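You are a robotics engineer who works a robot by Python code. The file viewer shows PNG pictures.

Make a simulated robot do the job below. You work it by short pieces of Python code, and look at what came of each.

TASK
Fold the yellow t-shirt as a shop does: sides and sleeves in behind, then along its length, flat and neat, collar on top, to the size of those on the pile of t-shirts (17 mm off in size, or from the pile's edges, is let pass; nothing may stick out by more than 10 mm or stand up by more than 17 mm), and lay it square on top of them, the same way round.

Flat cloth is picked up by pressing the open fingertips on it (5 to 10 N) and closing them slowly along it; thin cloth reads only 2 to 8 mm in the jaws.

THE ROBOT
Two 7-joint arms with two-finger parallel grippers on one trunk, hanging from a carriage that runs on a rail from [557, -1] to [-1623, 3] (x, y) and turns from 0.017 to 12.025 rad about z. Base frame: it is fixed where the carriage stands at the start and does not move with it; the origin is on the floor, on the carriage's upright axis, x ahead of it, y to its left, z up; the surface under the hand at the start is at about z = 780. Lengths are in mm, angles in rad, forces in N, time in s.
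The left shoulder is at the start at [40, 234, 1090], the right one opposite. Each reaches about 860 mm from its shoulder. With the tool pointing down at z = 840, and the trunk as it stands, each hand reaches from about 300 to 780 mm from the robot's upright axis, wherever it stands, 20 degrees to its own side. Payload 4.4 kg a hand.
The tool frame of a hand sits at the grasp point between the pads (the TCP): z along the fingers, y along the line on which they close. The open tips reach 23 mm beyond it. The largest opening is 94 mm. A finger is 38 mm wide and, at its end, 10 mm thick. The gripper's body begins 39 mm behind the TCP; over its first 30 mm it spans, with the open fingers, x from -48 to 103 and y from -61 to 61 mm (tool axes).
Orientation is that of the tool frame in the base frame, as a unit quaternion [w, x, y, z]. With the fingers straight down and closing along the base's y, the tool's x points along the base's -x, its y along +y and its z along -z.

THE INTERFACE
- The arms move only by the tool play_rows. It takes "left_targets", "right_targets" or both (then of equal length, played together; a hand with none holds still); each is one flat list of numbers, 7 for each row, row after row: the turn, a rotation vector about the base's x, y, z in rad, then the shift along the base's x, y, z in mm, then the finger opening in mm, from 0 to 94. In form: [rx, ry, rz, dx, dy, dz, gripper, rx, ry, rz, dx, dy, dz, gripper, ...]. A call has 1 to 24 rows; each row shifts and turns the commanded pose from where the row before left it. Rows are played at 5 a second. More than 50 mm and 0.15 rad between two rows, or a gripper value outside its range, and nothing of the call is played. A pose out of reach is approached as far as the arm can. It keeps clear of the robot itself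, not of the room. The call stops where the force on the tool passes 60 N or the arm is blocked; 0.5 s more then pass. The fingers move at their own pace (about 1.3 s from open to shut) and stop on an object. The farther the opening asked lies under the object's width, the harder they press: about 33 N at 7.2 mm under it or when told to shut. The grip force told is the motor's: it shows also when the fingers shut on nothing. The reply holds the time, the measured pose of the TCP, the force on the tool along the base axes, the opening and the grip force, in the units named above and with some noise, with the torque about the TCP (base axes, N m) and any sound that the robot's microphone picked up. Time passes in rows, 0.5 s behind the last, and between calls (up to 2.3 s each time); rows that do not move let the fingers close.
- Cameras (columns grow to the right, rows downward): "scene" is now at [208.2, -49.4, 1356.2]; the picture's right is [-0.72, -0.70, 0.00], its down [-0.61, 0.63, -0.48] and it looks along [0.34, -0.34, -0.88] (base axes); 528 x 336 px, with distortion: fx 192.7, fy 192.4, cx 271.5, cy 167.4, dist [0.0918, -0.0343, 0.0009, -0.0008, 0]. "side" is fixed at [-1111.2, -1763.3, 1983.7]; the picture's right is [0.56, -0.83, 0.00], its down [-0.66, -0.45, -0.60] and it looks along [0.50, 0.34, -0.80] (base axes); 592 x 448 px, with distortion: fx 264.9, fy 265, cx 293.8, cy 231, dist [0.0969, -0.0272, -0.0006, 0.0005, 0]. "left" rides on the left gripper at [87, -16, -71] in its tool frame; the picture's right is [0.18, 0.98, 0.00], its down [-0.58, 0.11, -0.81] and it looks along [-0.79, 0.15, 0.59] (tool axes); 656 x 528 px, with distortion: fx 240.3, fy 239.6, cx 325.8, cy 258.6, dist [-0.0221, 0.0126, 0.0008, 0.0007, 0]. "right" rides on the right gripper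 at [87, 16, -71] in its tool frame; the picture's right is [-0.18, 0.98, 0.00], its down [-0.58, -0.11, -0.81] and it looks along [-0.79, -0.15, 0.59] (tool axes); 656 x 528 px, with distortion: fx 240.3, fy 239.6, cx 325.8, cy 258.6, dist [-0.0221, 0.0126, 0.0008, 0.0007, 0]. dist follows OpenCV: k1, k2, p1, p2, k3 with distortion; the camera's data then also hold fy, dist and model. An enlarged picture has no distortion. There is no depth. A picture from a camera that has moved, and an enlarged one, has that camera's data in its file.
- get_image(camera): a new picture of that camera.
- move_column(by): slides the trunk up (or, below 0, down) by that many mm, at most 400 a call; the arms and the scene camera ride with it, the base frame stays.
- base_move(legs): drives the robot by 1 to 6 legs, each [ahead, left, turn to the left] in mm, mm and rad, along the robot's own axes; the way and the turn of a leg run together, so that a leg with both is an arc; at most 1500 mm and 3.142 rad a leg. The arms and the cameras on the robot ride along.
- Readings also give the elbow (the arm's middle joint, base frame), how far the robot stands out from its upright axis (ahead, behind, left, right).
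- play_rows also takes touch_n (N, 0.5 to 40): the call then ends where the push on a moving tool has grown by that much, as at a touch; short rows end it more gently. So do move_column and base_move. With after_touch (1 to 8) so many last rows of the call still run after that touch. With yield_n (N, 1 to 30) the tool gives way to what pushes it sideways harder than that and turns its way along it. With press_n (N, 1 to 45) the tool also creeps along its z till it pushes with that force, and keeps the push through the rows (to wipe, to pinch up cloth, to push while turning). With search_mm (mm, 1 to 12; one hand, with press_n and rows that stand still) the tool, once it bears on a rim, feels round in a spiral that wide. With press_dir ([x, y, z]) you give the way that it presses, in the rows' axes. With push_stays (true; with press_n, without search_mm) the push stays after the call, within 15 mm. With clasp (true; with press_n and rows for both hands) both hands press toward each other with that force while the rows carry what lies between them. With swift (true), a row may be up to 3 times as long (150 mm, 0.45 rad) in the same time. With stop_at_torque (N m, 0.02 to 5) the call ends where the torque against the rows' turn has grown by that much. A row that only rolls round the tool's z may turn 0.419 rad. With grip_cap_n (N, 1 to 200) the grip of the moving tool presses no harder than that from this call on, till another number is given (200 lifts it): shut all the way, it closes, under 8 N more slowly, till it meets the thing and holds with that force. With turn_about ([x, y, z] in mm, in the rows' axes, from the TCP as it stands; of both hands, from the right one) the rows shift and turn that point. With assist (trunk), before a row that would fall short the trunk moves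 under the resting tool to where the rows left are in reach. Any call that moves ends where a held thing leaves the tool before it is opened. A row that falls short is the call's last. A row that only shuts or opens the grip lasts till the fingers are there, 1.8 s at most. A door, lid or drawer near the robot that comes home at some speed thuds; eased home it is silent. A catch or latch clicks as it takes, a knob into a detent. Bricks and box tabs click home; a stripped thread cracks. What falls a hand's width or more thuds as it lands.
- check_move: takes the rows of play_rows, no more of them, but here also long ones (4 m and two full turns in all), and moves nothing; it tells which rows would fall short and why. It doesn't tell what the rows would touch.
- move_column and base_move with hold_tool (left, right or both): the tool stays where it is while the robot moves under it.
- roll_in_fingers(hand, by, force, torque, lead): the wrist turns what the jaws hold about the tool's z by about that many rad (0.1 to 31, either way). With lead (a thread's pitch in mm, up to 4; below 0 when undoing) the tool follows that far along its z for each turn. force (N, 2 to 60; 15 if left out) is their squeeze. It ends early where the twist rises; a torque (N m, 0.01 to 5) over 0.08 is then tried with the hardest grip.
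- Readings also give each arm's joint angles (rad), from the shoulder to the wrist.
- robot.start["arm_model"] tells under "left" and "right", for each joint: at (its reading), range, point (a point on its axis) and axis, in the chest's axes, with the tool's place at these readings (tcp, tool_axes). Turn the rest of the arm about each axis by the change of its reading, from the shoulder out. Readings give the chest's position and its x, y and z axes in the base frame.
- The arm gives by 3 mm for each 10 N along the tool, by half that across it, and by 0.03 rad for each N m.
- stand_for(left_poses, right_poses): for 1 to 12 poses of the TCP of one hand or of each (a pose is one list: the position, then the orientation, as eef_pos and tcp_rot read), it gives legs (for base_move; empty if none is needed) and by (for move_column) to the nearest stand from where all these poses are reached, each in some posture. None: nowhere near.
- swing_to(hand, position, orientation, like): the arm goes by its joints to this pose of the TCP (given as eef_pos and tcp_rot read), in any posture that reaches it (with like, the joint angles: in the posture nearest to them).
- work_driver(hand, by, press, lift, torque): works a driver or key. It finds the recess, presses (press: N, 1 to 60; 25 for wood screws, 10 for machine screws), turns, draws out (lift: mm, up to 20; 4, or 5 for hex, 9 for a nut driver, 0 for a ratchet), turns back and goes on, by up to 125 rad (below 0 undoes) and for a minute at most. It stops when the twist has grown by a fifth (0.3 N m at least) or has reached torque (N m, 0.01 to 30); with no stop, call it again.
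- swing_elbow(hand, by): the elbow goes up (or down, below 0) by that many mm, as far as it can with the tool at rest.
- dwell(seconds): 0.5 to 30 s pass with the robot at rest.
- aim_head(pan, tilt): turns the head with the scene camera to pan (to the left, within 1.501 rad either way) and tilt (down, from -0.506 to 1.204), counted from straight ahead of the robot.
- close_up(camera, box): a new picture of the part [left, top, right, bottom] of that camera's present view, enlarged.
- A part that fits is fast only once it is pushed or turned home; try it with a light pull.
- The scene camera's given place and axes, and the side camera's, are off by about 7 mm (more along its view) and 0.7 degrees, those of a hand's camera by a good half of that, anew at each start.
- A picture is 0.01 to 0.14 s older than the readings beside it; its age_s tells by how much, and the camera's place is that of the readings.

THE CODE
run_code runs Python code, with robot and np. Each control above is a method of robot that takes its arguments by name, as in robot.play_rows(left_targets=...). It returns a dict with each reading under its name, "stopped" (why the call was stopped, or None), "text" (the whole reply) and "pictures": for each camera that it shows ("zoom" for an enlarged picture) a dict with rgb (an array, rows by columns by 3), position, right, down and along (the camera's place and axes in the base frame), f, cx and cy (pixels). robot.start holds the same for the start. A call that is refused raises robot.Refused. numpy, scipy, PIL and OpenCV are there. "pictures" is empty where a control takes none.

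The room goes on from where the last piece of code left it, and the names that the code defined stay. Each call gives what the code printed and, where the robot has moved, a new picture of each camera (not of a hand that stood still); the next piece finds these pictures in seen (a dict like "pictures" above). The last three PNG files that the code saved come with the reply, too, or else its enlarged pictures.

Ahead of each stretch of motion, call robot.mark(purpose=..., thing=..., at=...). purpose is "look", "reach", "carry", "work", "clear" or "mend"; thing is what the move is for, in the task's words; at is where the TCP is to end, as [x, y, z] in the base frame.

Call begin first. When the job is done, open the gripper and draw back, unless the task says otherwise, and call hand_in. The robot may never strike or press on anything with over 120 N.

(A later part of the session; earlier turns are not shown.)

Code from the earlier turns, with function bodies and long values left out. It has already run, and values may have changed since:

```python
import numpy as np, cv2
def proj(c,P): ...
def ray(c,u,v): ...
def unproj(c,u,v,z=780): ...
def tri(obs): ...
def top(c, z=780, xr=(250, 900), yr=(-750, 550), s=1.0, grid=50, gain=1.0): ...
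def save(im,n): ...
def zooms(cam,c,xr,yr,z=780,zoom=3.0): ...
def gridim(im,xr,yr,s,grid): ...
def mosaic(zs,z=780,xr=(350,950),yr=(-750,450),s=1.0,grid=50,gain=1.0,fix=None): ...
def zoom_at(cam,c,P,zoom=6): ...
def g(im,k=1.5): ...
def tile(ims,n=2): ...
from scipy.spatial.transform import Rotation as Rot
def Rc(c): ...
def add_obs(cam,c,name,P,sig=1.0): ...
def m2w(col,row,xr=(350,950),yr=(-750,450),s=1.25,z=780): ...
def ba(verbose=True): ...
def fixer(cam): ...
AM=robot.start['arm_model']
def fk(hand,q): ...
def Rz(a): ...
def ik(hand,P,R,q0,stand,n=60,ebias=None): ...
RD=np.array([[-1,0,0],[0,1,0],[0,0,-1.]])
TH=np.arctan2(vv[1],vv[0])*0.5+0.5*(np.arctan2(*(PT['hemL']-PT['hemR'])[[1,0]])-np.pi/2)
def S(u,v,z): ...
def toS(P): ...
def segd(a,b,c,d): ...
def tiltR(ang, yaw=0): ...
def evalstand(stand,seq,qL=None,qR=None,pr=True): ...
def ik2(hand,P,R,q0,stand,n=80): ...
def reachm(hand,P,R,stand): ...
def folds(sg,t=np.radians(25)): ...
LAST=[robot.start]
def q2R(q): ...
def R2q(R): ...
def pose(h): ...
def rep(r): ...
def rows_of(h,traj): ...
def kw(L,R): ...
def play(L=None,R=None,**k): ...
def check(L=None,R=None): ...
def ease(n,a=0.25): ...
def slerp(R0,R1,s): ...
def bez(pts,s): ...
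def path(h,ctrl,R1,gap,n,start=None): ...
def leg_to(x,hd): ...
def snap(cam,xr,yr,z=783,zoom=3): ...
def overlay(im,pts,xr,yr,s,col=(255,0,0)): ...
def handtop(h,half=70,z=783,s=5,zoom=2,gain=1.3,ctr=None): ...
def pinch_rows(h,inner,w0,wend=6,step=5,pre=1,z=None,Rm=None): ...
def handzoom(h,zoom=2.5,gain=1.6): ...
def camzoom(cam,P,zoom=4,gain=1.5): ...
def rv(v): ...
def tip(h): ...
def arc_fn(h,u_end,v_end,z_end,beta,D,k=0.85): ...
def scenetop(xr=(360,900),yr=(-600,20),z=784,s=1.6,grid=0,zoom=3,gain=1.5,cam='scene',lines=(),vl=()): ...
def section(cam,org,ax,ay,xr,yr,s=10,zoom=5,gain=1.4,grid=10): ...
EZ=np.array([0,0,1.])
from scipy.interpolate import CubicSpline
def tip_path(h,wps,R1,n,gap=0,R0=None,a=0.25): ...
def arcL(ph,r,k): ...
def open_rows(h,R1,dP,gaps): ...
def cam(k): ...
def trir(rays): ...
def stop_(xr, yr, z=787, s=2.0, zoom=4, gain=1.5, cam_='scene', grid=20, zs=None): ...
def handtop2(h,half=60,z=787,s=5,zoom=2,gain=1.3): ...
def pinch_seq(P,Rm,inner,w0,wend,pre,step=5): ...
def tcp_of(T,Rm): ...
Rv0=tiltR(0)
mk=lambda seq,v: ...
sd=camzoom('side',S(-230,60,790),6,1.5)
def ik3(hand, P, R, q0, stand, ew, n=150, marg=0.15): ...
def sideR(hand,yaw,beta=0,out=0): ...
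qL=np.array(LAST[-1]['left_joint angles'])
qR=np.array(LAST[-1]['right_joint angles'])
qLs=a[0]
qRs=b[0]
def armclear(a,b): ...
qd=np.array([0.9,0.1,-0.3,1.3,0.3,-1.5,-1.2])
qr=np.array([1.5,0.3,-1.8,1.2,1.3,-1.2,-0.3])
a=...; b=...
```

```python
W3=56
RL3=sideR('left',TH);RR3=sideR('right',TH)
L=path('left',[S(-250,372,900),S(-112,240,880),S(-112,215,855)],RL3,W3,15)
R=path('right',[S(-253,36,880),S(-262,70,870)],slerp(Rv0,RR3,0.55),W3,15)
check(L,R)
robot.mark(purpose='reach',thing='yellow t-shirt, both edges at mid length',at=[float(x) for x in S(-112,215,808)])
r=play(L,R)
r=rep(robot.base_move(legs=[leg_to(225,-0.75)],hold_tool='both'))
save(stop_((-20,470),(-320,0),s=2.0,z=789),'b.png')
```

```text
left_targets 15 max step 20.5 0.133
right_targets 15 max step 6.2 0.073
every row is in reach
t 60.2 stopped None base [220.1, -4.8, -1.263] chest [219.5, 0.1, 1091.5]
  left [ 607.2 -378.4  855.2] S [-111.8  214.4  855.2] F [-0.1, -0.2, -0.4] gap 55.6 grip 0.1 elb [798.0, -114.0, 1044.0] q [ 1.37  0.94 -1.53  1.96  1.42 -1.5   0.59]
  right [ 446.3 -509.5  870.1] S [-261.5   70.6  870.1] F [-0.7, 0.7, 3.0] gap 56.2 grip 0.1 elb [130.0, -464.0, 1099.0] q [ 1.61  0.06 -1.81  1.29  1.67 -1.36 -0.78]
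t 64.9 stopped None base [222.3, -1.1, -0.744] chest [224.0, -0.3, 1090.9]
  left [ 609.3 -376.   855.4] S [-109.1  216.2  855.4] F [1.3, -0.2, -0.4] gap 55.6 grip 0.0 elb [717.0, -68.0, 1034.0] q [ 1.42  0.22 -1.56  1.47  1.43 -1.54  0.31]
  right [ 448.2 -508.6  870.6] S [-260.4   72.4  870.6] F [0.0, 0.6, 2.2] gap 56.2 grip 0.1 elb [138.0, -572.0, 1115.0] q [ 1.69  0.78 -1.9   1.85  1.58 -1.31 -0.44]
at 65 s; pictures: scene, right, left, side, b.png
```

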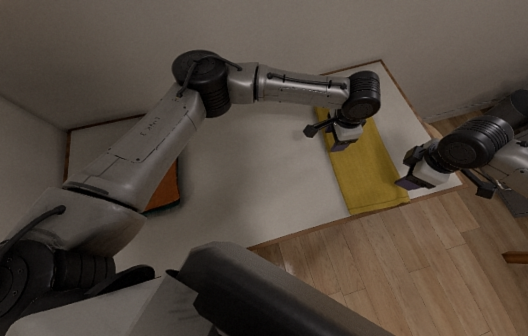

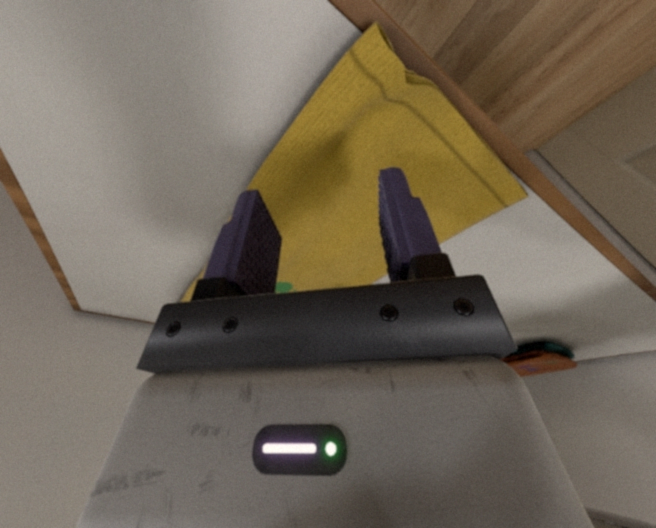

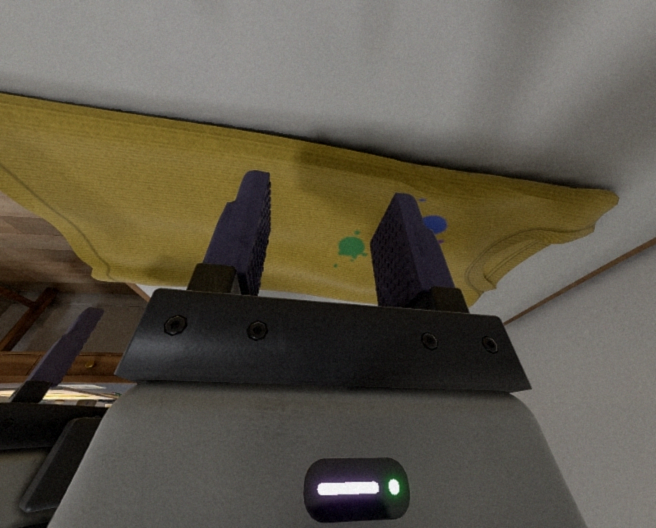

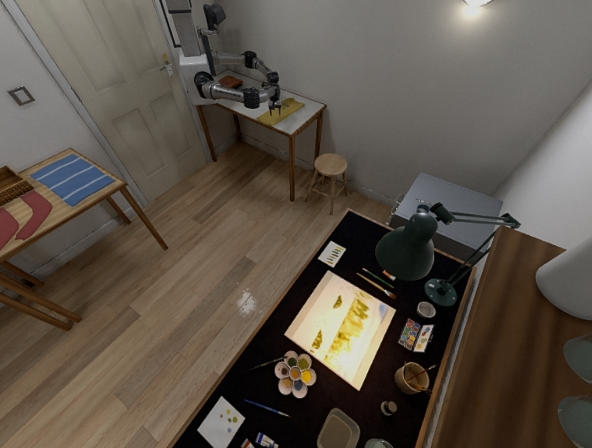

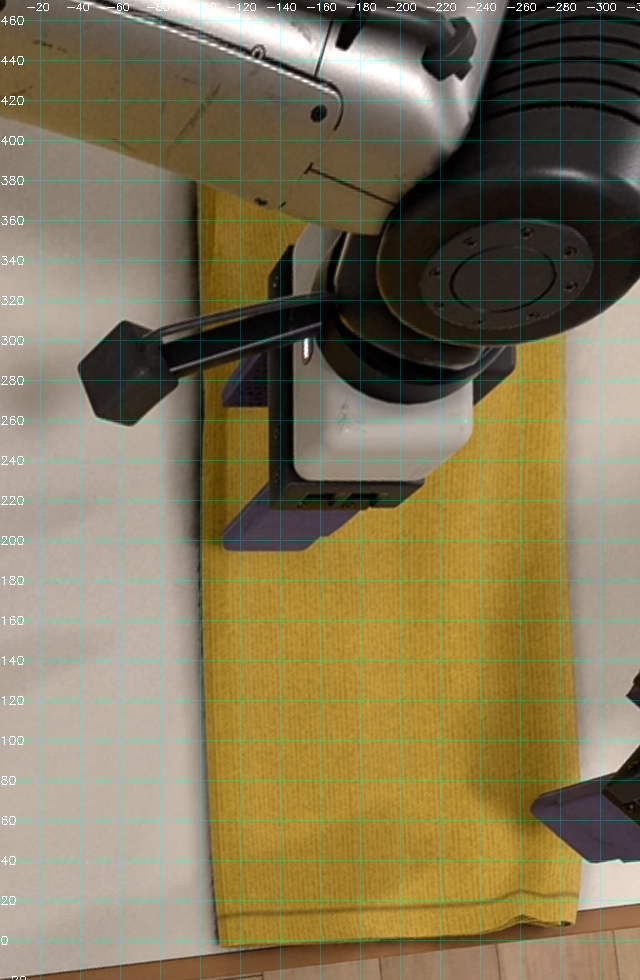

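```python
a=stop_((-20,470),(-310,-70),s=2.0,z=787,cam_='left',zoom=2.5);b=stop_((-20,470),(-310,-70),s=2.0,z=789,cam_='right',zoom=2.5)
save(tile([a,b]),'a.png')
save(camzoom('side',S(-190,220,790),6,1.5),'b.png')
```

```text
at 65 s; pictures: a.png, b.png
```

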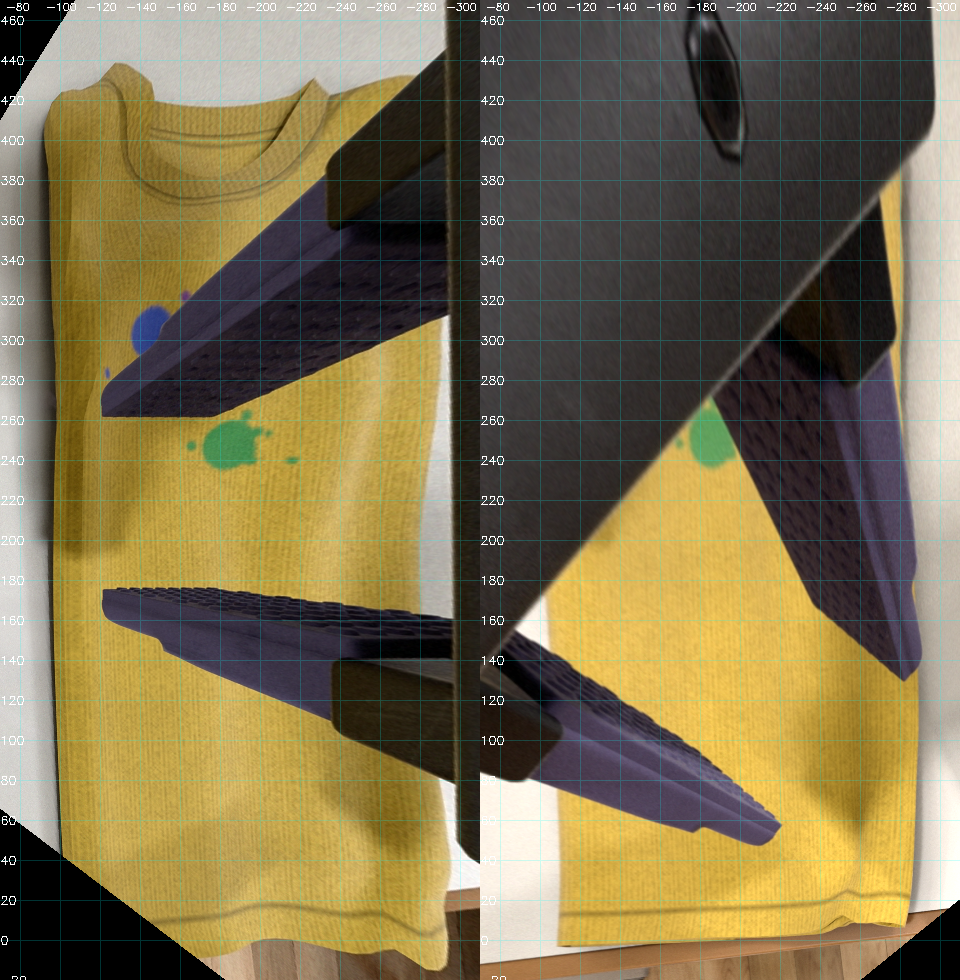

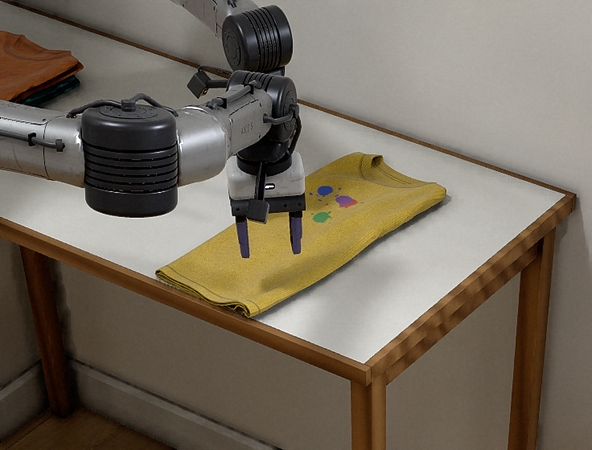

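```python
L=path('left',[S(-112,211,845),S(-112,211,813)],RL3,W3,10)
R=path('right',[S(-269,205,875),S(-269,211,850),S(-269,211,813)],RR3,W3,10)
check(L,R)
robot.mark(purpose='reach',thing='yellow t-shirt, both edges at mid length',at=[float(x) for x in S(-112,211,807)])
r=play(L,R)
pl,Rl,_=pose('left');pr_,Rr,_=pose('right')
r=play([(pl-EZ*3,Rl,W3)]*6,[(pr_-EZ*3,Rr,W3)]*6,press_n=7)
save(tile([handzoom('left',1.5),handzoom('right',1.5)]),'a.png')
```

```text
left_targets 10 max step 5.4 0.001
right_targets 10 max step 21.7 0.089
every row is in reach
t 67.3 stopped None base [222.3, -1.1, -0.744] chest [224.0, -0.3, 1091.2]
  left [ 603.6 -377.8  813.1] S [-111.6  210.7  813.1] F [0.5, -1.5, 0.0] gap 55.6 grip 0.0 elb [710.0, -70.0, 1010.0] q [ 1.35  0.2  -1.59  1.44  1.36 -1.48  0.31]
  right [ 584.5 -534.4  813.5] S [-269.4  210.8  813.5] F [0.0, -0.2, 2.0] gap 56.2 grip 0.1 elb [270.0, -531.0, 1066.0] q [ 1.52  0.42 -1.84  1.25  1.62 -1.28 -1.36]
t 68.7 stopped None base [222.3, -1.1, -0.744] chest [224.5, -0.5, 1091.2]
  left [ 604.3 -378.6  807.2] S [-112.3  211.5  807.2] F [0.9, 1.3, 6.2] gap 55.6 grip 0.1 elb [709.0, -70.0, 1006.0] q [ 1.34  0.2  -1.59  1.44  1.36 -1.47  0.3 ]
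  right [ 585.3 -534.6  808.2] S [-269.5  211.6  808.2] F [-0.6, 0.1, 5.1] gap 56.2 grip 0.1 elb [271.0, -530.0, 1063.0] q [ 1.51  0.41 -1.84  1.24  1.61 -1.28 -1.36]
at 69 s; pictures: scene, right, left, side, a.png
```

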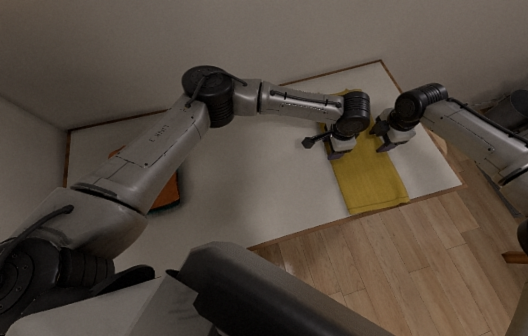

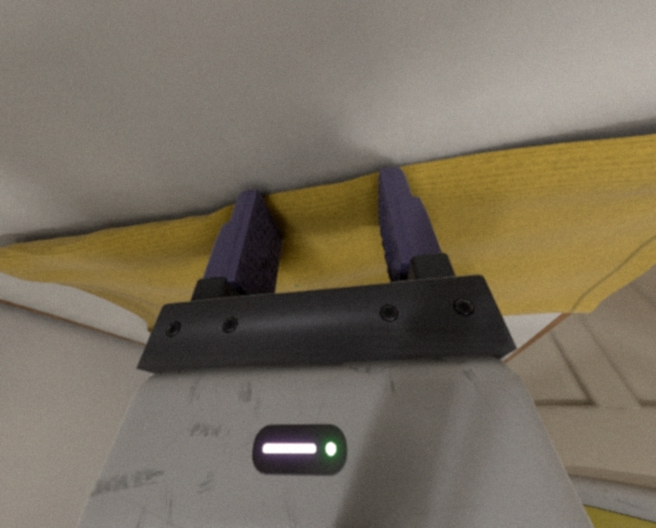

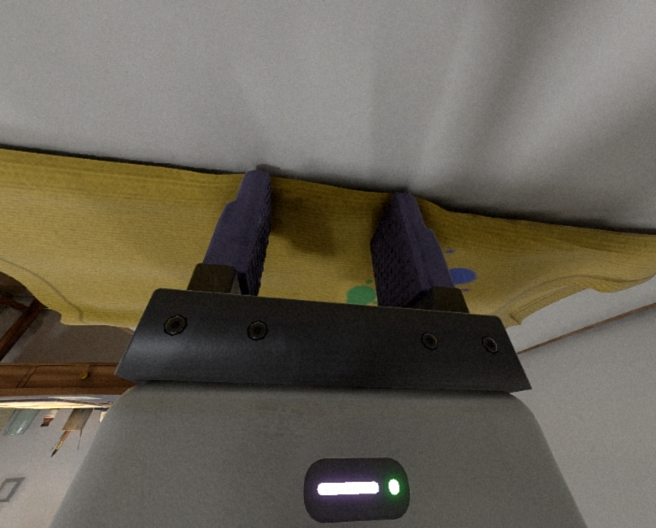

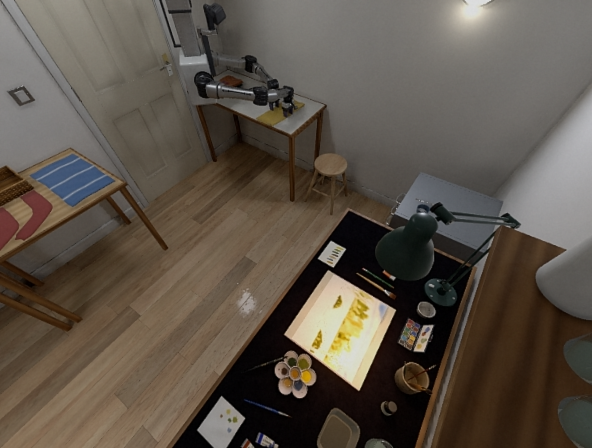

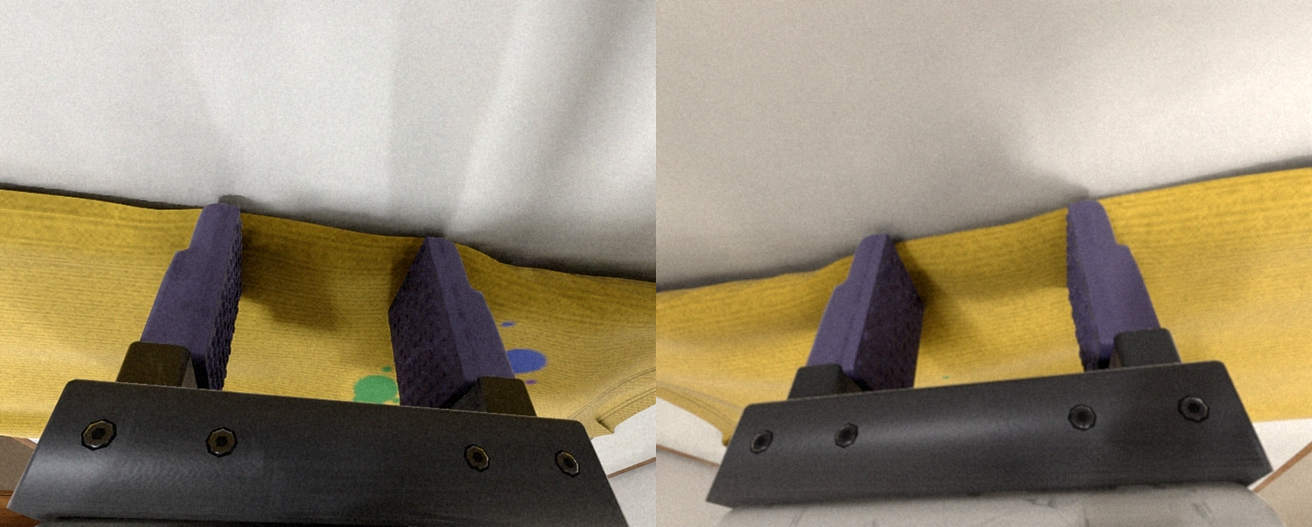

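```python
pl,Rl,_=pose('left');pr_,Rr,_=pose('right')
gs=[56,56]+list(range(51,15,-5))+[0]*5
robot.mark(purpose='work',thing='yellow t-shirt, pinch the fold along its length',at=[float(x) for x in pl])
r=play([(pl,Rl,gp) for gp in gs],[(pr_,Rr,gp) for gp in gs],press_n=8)
save(tile([handzoom('left',2.5),handzoom('right',2.5),camzoom('side',S(-190,220,790),6,1.5),camzoom('scene',S(-190,200,790),3.5,1.5)]),'a.png')
```

```text
t 78.5 stopped None base [222.3, -1.1, -0.744] chest [224.6, -1.3, 1091.3]
  left [ 604.4 -380.   807.7] S [-113.7  211.8  807.7] F [-0.4, -0.5, 7.9] gap 8.3 grip 11.7 elb [708.0, -71.0, 1006.0] q [ 1.34  0.2  -1.59  1.43  1.35 -1.48  0.3 ]
  right [ 585.9 -535.3  807.7] S [-270.1  212.3  807.7] F [0.4, -0.9, 7.5] gap 7.9 grip 8.3 elb [270.0, -530.0, 1061.0] q [ 1.51  0.42 -1.83  1.25  1.61 -1.28 -1.36]
at 79 s; pictures: scene, right, left, side, a.png
```

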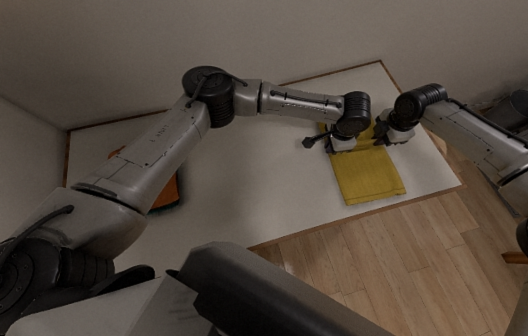

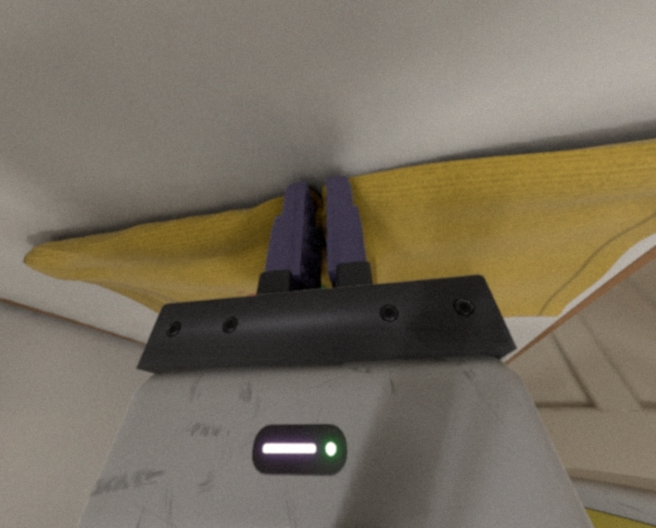

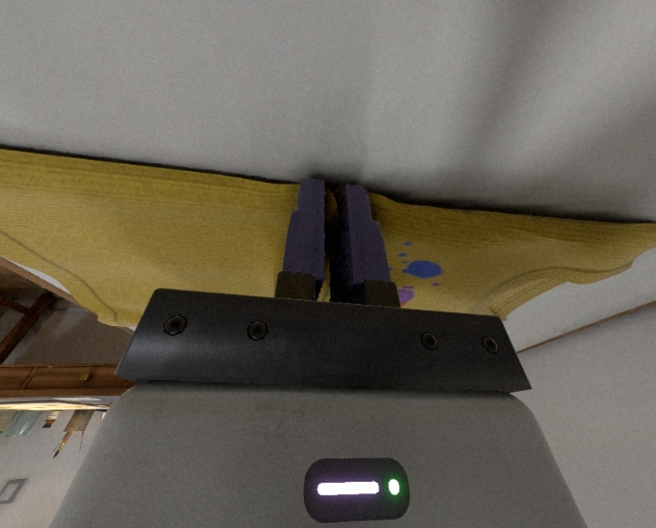

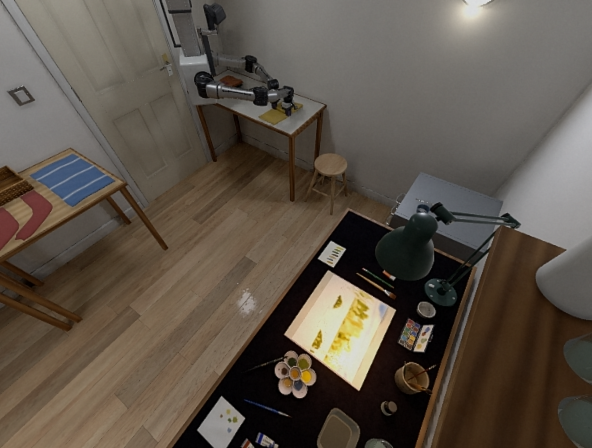

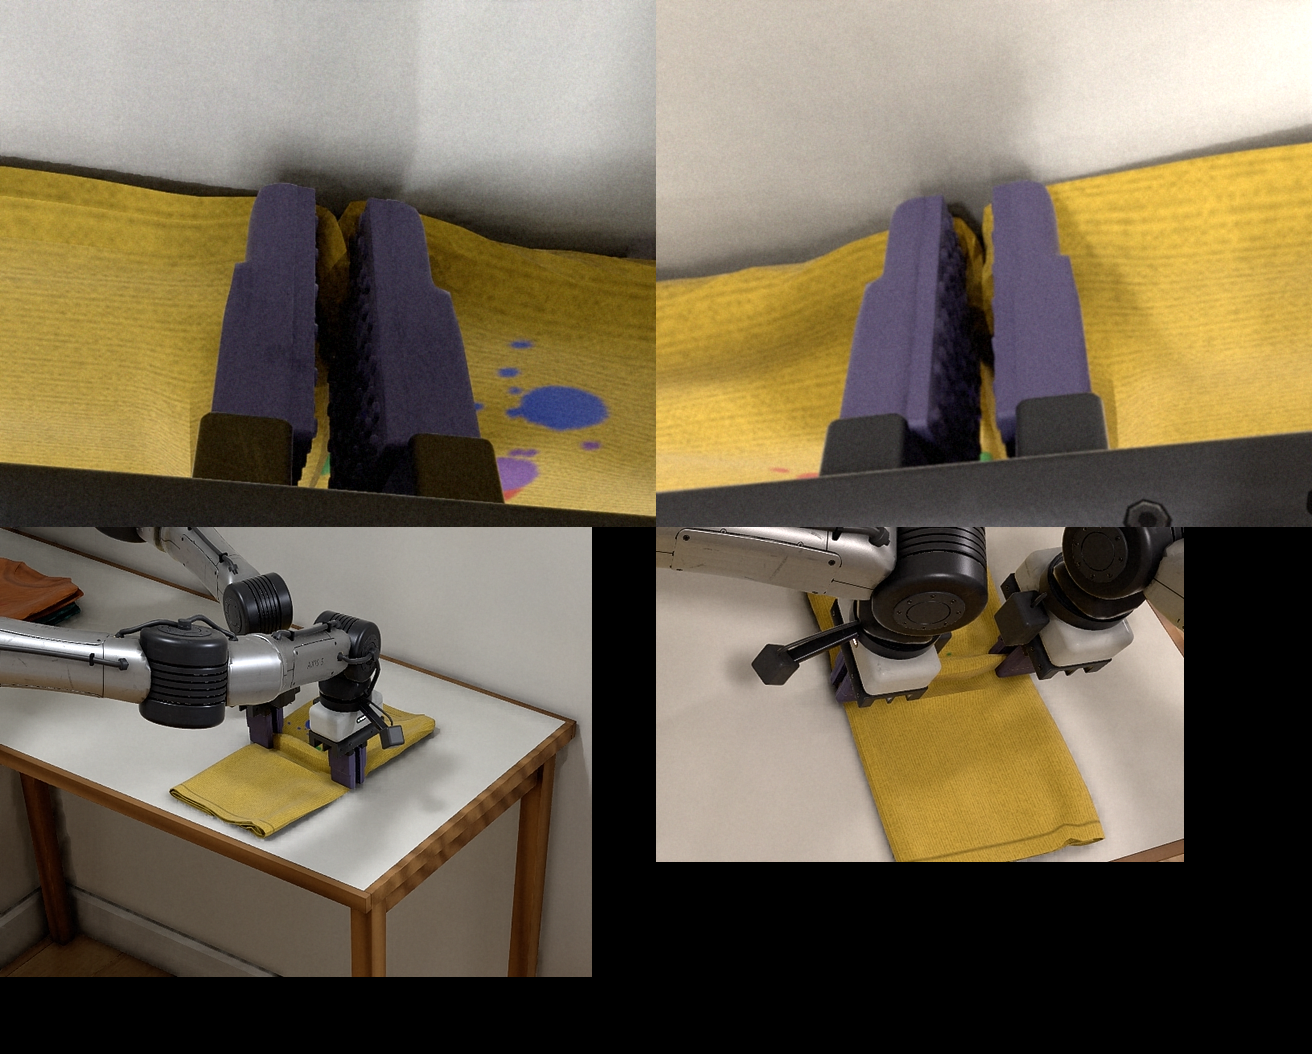

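```python
robot.mark(purpose='work',thing='yellow t-shirt, fold along its length',at=[float(x) for x in pl+EZ*230])
r=rep(robot.move_column(by=230))
save(tile([handzoom('left',1.5),handzoom('right',1.5),camzoom('side',S(-190,215,900),6,1.5),camzoom('scene',S(-190,200,900),3.5,1.5)]),'a.png')
```

```text
t 82.0 stopped None base [222.3, -1.1, -0.744] chest [224.0, -0.2, 1320.1]
  left [ 603.7 -378.  1032.5] S [-111.8  210.8 1032.5] F [0.5, 0.8, 0.0] gap 7.9 grip 11.1 elb [708.0, -71.0, 1233.0] q [ 1.34  0.2  -1.59  1.43  1.35 -1.48  0.3 ]
  right [ 584.7 -533.7 1032.7] S [-268.7  210.9 1032.7] F [1.6, 0.2, 1.5] gap 7.9 grip 7.9 elb [270.9, -530.0, 1289.0] q [ 1.5   0.41 -1.84  1.24  1.61 -1.27 -1.36]
at 83 s; pictures: scene, right, left, side, a.png
```

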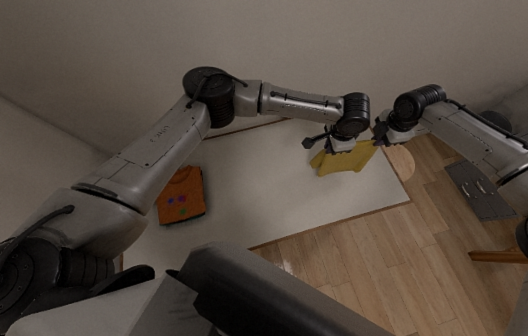

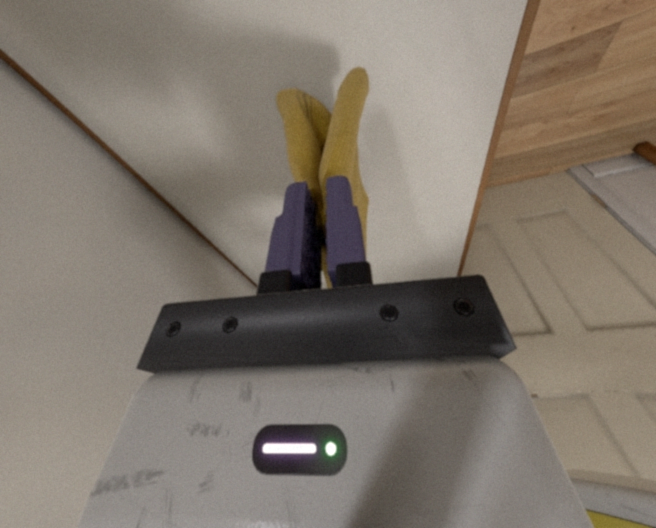

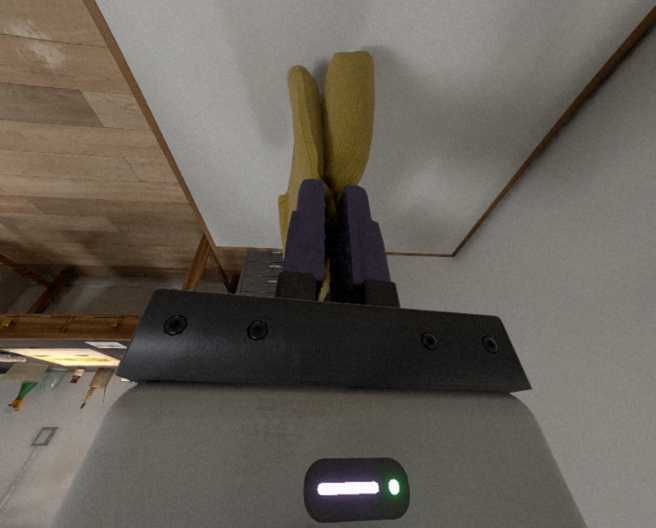

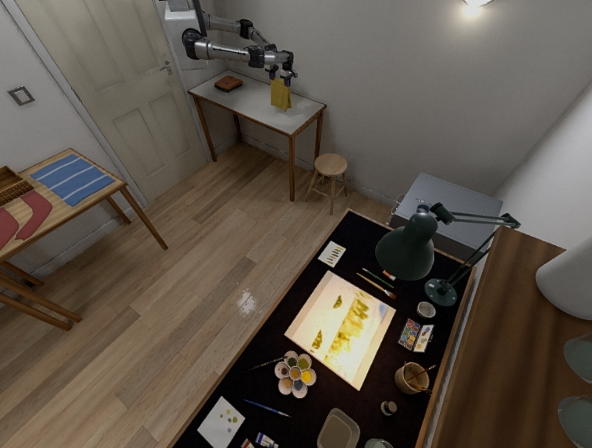

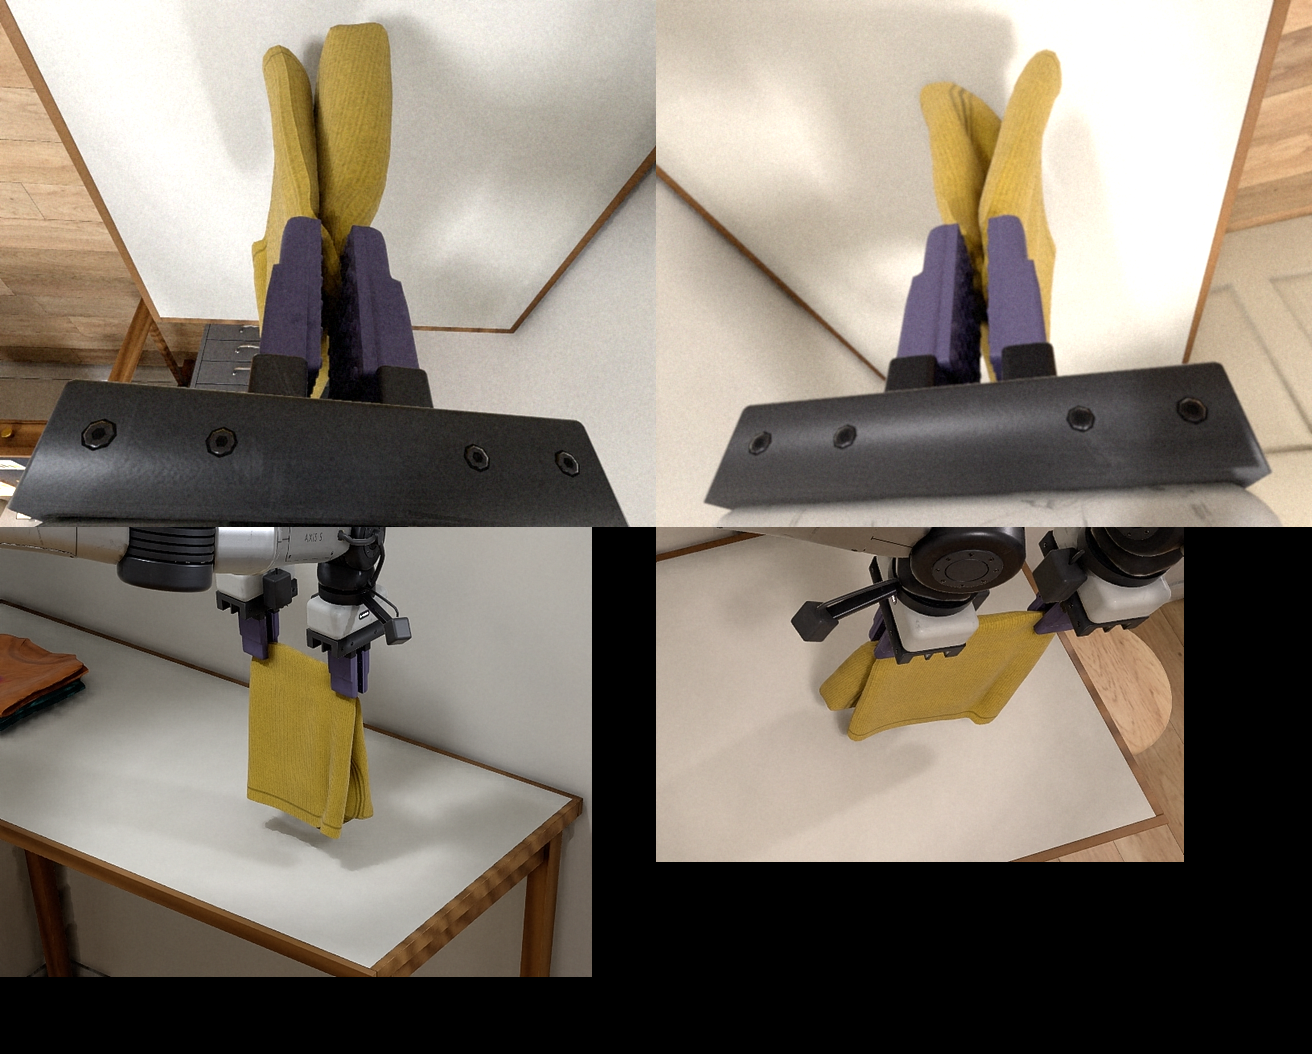

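```python
HALF=78.6
def pair(c,yaw,be,gap=0,half=None):
    half=HALF if half is None else half
    out=[]
    for h,sg in(('left',1),('right',-1)):
        Rm=sideR(h,yaw,be); out.append((tcp_of(np.asarray(c,float)+Rz(yaw)@[0,sg*half,0],Rm),Rm,gap))
    return out
def pair_now():
    a,b=tip('left'),tip('right'); d=a-b; z=pose('left')[1][:,2]+pose('right')[1][:,2]; yaw=np.arctan2(d[1],d[0])-np.pi/2
    zz=Rz(-yaw)@z; return (a+b)/2,yaw,np.arctan2(zz[0],-zz[2]),np.linalg.norm(d)/2
def pair_path(wps,yaw1,be1,n,a=0.3,gap=0):
    c0,y0,b0,_=pair_now(); W=np.array([c0]+[np.asarray(w,float) for w in wps]); d=np.concatenate([[0],np.cumsum(np.linalg.norm(np.diff(W,axis=0),axis=1))]); d/=d[-1]
    cs=CubicSpline(d,W,bc_type='natural') if len(W)>2 else (lambda e:W[0]+(W[1]-W[0])*e)
    ps=[pair(cs(e),y0+(yaw1-y0)*e,b0+(be1-b0)*e,gap) for e in ease(n,a)]
    return [p[0] for p in ps],[p[1] for p in ps]
print(pair_now())
hd=-0.744;HD2=0.2;X2=130
cB=np.array([224,0,0])+Rz(hd)@[610,55,0]+[0,0,1050]
L,R=pair_path([cB],hd-HD2,0.45,12)
print(cB,np.array([X2,0,0])+Rz(HD2)@[610,55,0]);check(L,R)
qL=np.array(LAST[-1]['left_joint angles']);qR=np.array(LAST[-1]['right_joint angles']);st=(224,hd,1320)
for l,r_ in zip(L,R):
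    qL,e1,p1=ik('left',l[0],l[1],qL,st);qR,e2,p2=ik('right',r_[0],r_[1],qR,st)
print(qL.round(2),qR.round(2),p1[3].round(),p2[3].round(),armclear(p1,p2))
a=ik3('left',L[-1][0],L[-1][1],qL,st,[0,0,-1],n=300);print(a[0].round(2),a[1],a[2][3].round(),armclear(a[2],p2))
```

```text
(array([ 594.24973735, -455.83679071, 1009.60011495]), np.float64(-0.12159862499428153), np.float64(0.002076868677891869), np.float64(78.47718849632746))
[ 710.06496009 -372.64709119 1050.        ] [716.91379929 175.09195357   0.        ]
left_targets 12 max step 20.4 0.104
right_targets 12 max step 17.2 0.104
every row is in reach
[ 1.46  0.58 -1.69  1.64  1.08 -1.12 -0.58] [ 1.58  0.25 -1.88  1.58  1.11 -1.27  0.1 ] [ 775.   56. 1278.] [ 323. -498. 1315.] 157.20576010800468
[ 0.61 -0.1  -0.14  1.64  0.02 -1.81 -1.59] 1.302446348448666e-13 [ 561.  -47. 1033.] 157.1497937033996
at 83 s; pictures: scene, side
```

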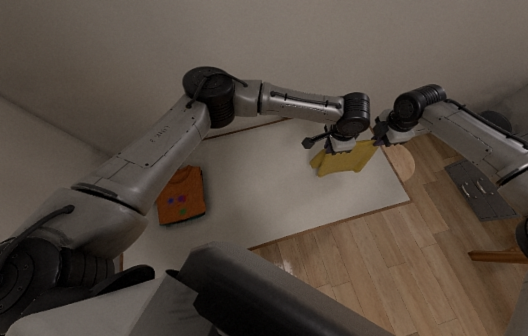

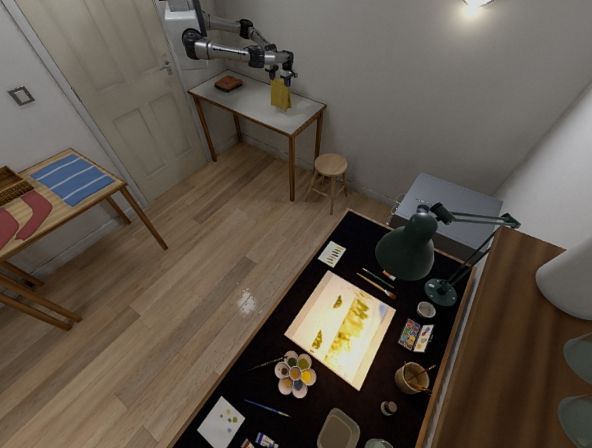

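```python
robot.mark(purpose='carry',thing='folded yellow t-shirt to the pile',at=[570,263,848])
r=play(L,R)
r=rep(robot.swing_elbow(hand='left',by=-245))
print(pair_now())
save(tile([handzoom('left',1.5),handzoom('right',1.5),camzoom('side',[700,-370,1000],5,1.5)]),'a.png')
```

```text
t 86.2 stopped None base [222.3, -1.1, -0.744] chest [223.9, -0.3, 1320.6]
  left [ 767.2 -318.7 1071.5] S [ -33.   365.9 1071.5] F [0.9, 0.0, -0.7] gap 7.6 grip 9.5 elb [775.0, 56.0, 1278.0] q [ 1.45  0.58 -1.69  1.64  1.08 -1.12 -0.58]
  right [ 640.4 -411.2 1071.3] S [-140.3  251.3 1071.3] F [-1.6, 0.5, 0.8] gap 7.6 grip 6.8 elb [321.0, -499.0, 1312.0] q [ 1.57  0.26 -1.86  1.58  1.1  -1.28  0.09]
t 88.7 stopped None base [222.3, -1.1, -0.744] chest [224.3, -0.1, 1321.0]
  left [ 768.3 -318.3 1071.2] S [ -32.5  367.  1071.2] F [-0.5, -0.4, 0.5] gap 7.6 grip 9.2 elb [597.0, -21.0, 1038.0] q [ 0.64  0.03 -0.27  1.64  0.17 -1.8  -1.44]
  right [ 640.9 -410.7 1071.3] S [-139.7  251.8 1071.3] F [0.3, 0.5, 1.2] gap 7.6 grip 6.9 elb [321.0, -499.0, 1312.0] q [ 1.57  0.26 -1.86  1.58  1.1  -1.28  0.09]
(array([ 710.46144407, -372.54973483, 1050.51751674]), np.float64(-0.9429528269042956), np.float64(0.4477569049788466), np.float64(78.59836670972682))
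at 89 s; pictures: scene, right, left, side, a.png
```

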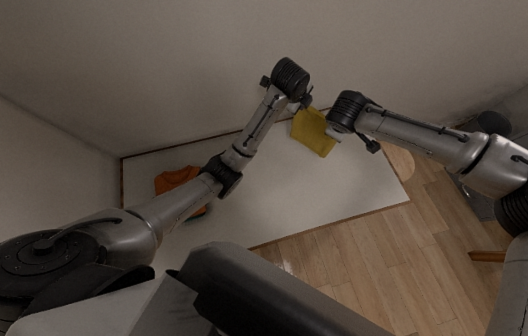

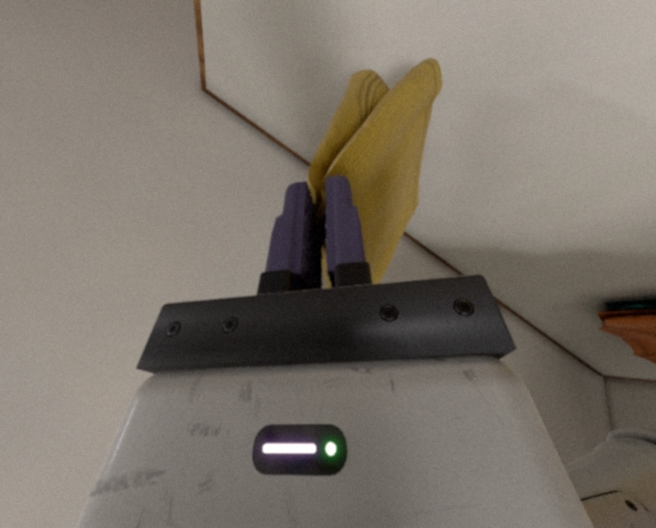

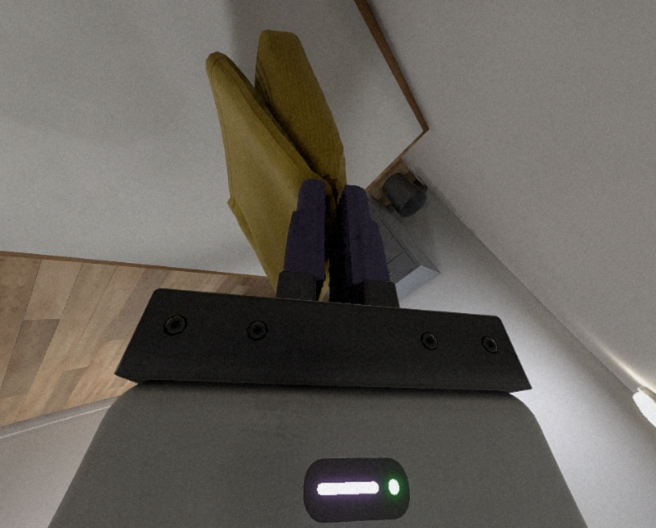

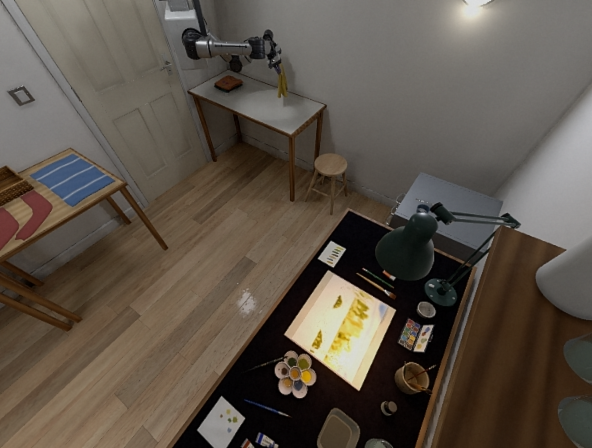

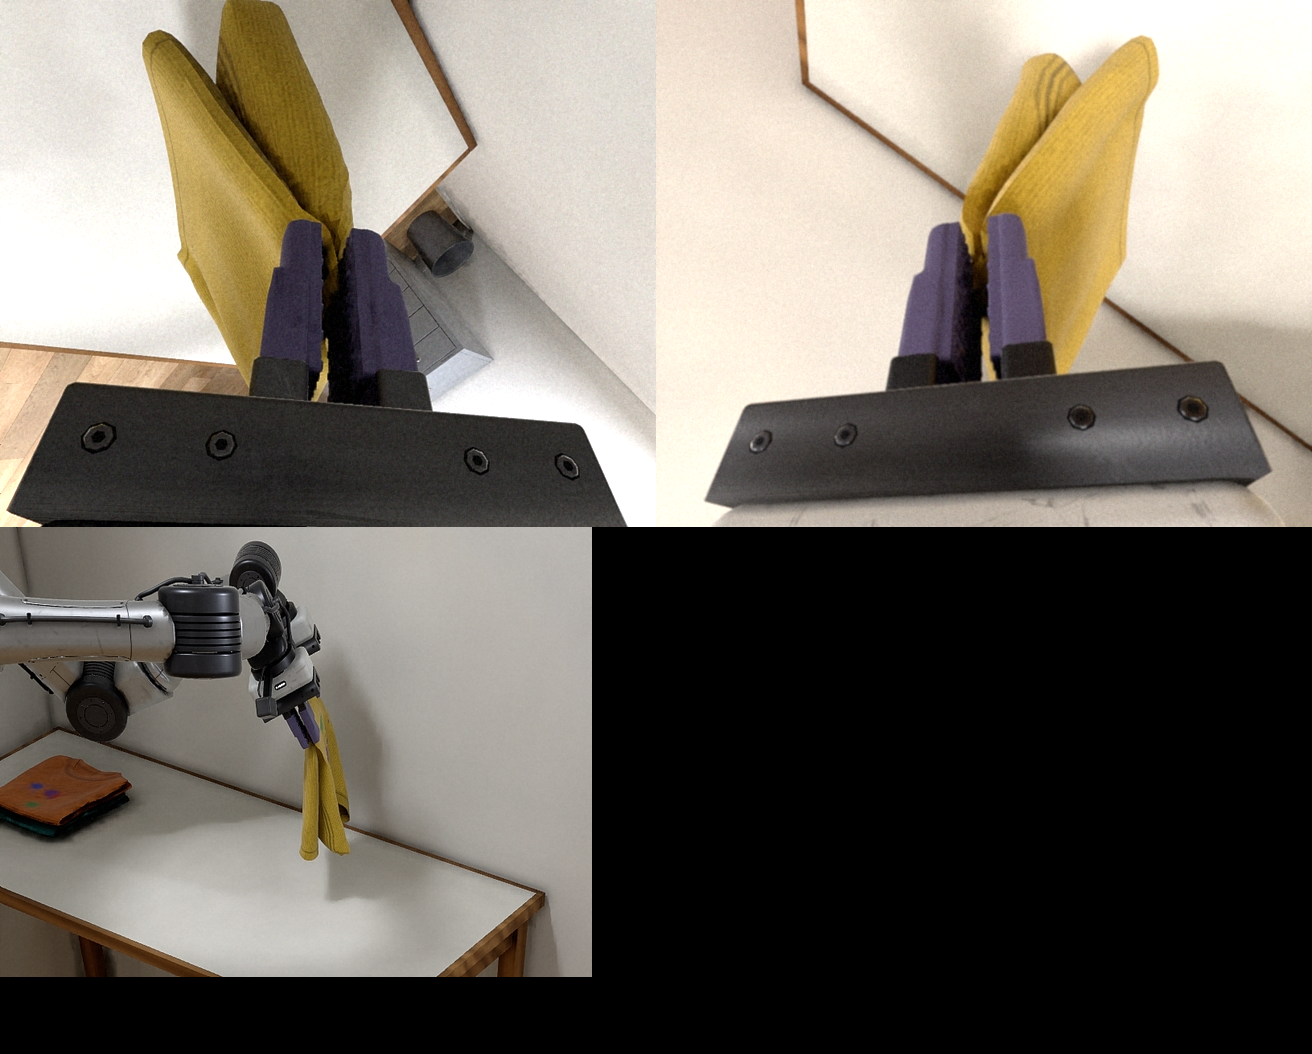

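```python
r=rep(robot.base_move(legs=[leg_to(X2,HD2)]))
print(pair_now(),r['stands out'])
save(tile([handzoom('left',1.2),handzoom('right',1.2),camzoom('side',[700,180,930],6,1.6),camzoom('scene',[690,180,880],3.5,1.6)]),'a.png')
```

```text
t 92.4 stopped None base [132.1, 1.3, 0.193] chest [131.5, -0.5, 1321.0]
  left [ 710.4  248.2 1071.3] S [ 522.7  240.5 1071.3] F [0.6, 0.5, 0.5] gap 7.6 grip 10.0 elb [369.0, 288.0, 1039.0] q [ 0.64  0.03 -0.28  1.64  0.17 -1.8  -1.44]
  right [ 709.2   91.1 1071.2] S [ 366.7  258.5 1071.2] F [-1.4, 0.2, 0.8] gap 7.6 grip 6.5 elb [591.0, -218.0, 1312.1] q [ 1.57  0.26 -1.86  1.58  1.1  -1.28  0.09]
(array([ 719.77203908,  169.62246401, 1050.5244133 ]), np.float64(-0.0074597967258913656), np.float64(0.4484483730251344), np.float64(78.4657595723805)) [650.0, 90.0, 300.0, 370.0]
at 93 s; pictures: scene, right, left, side, a.png
```

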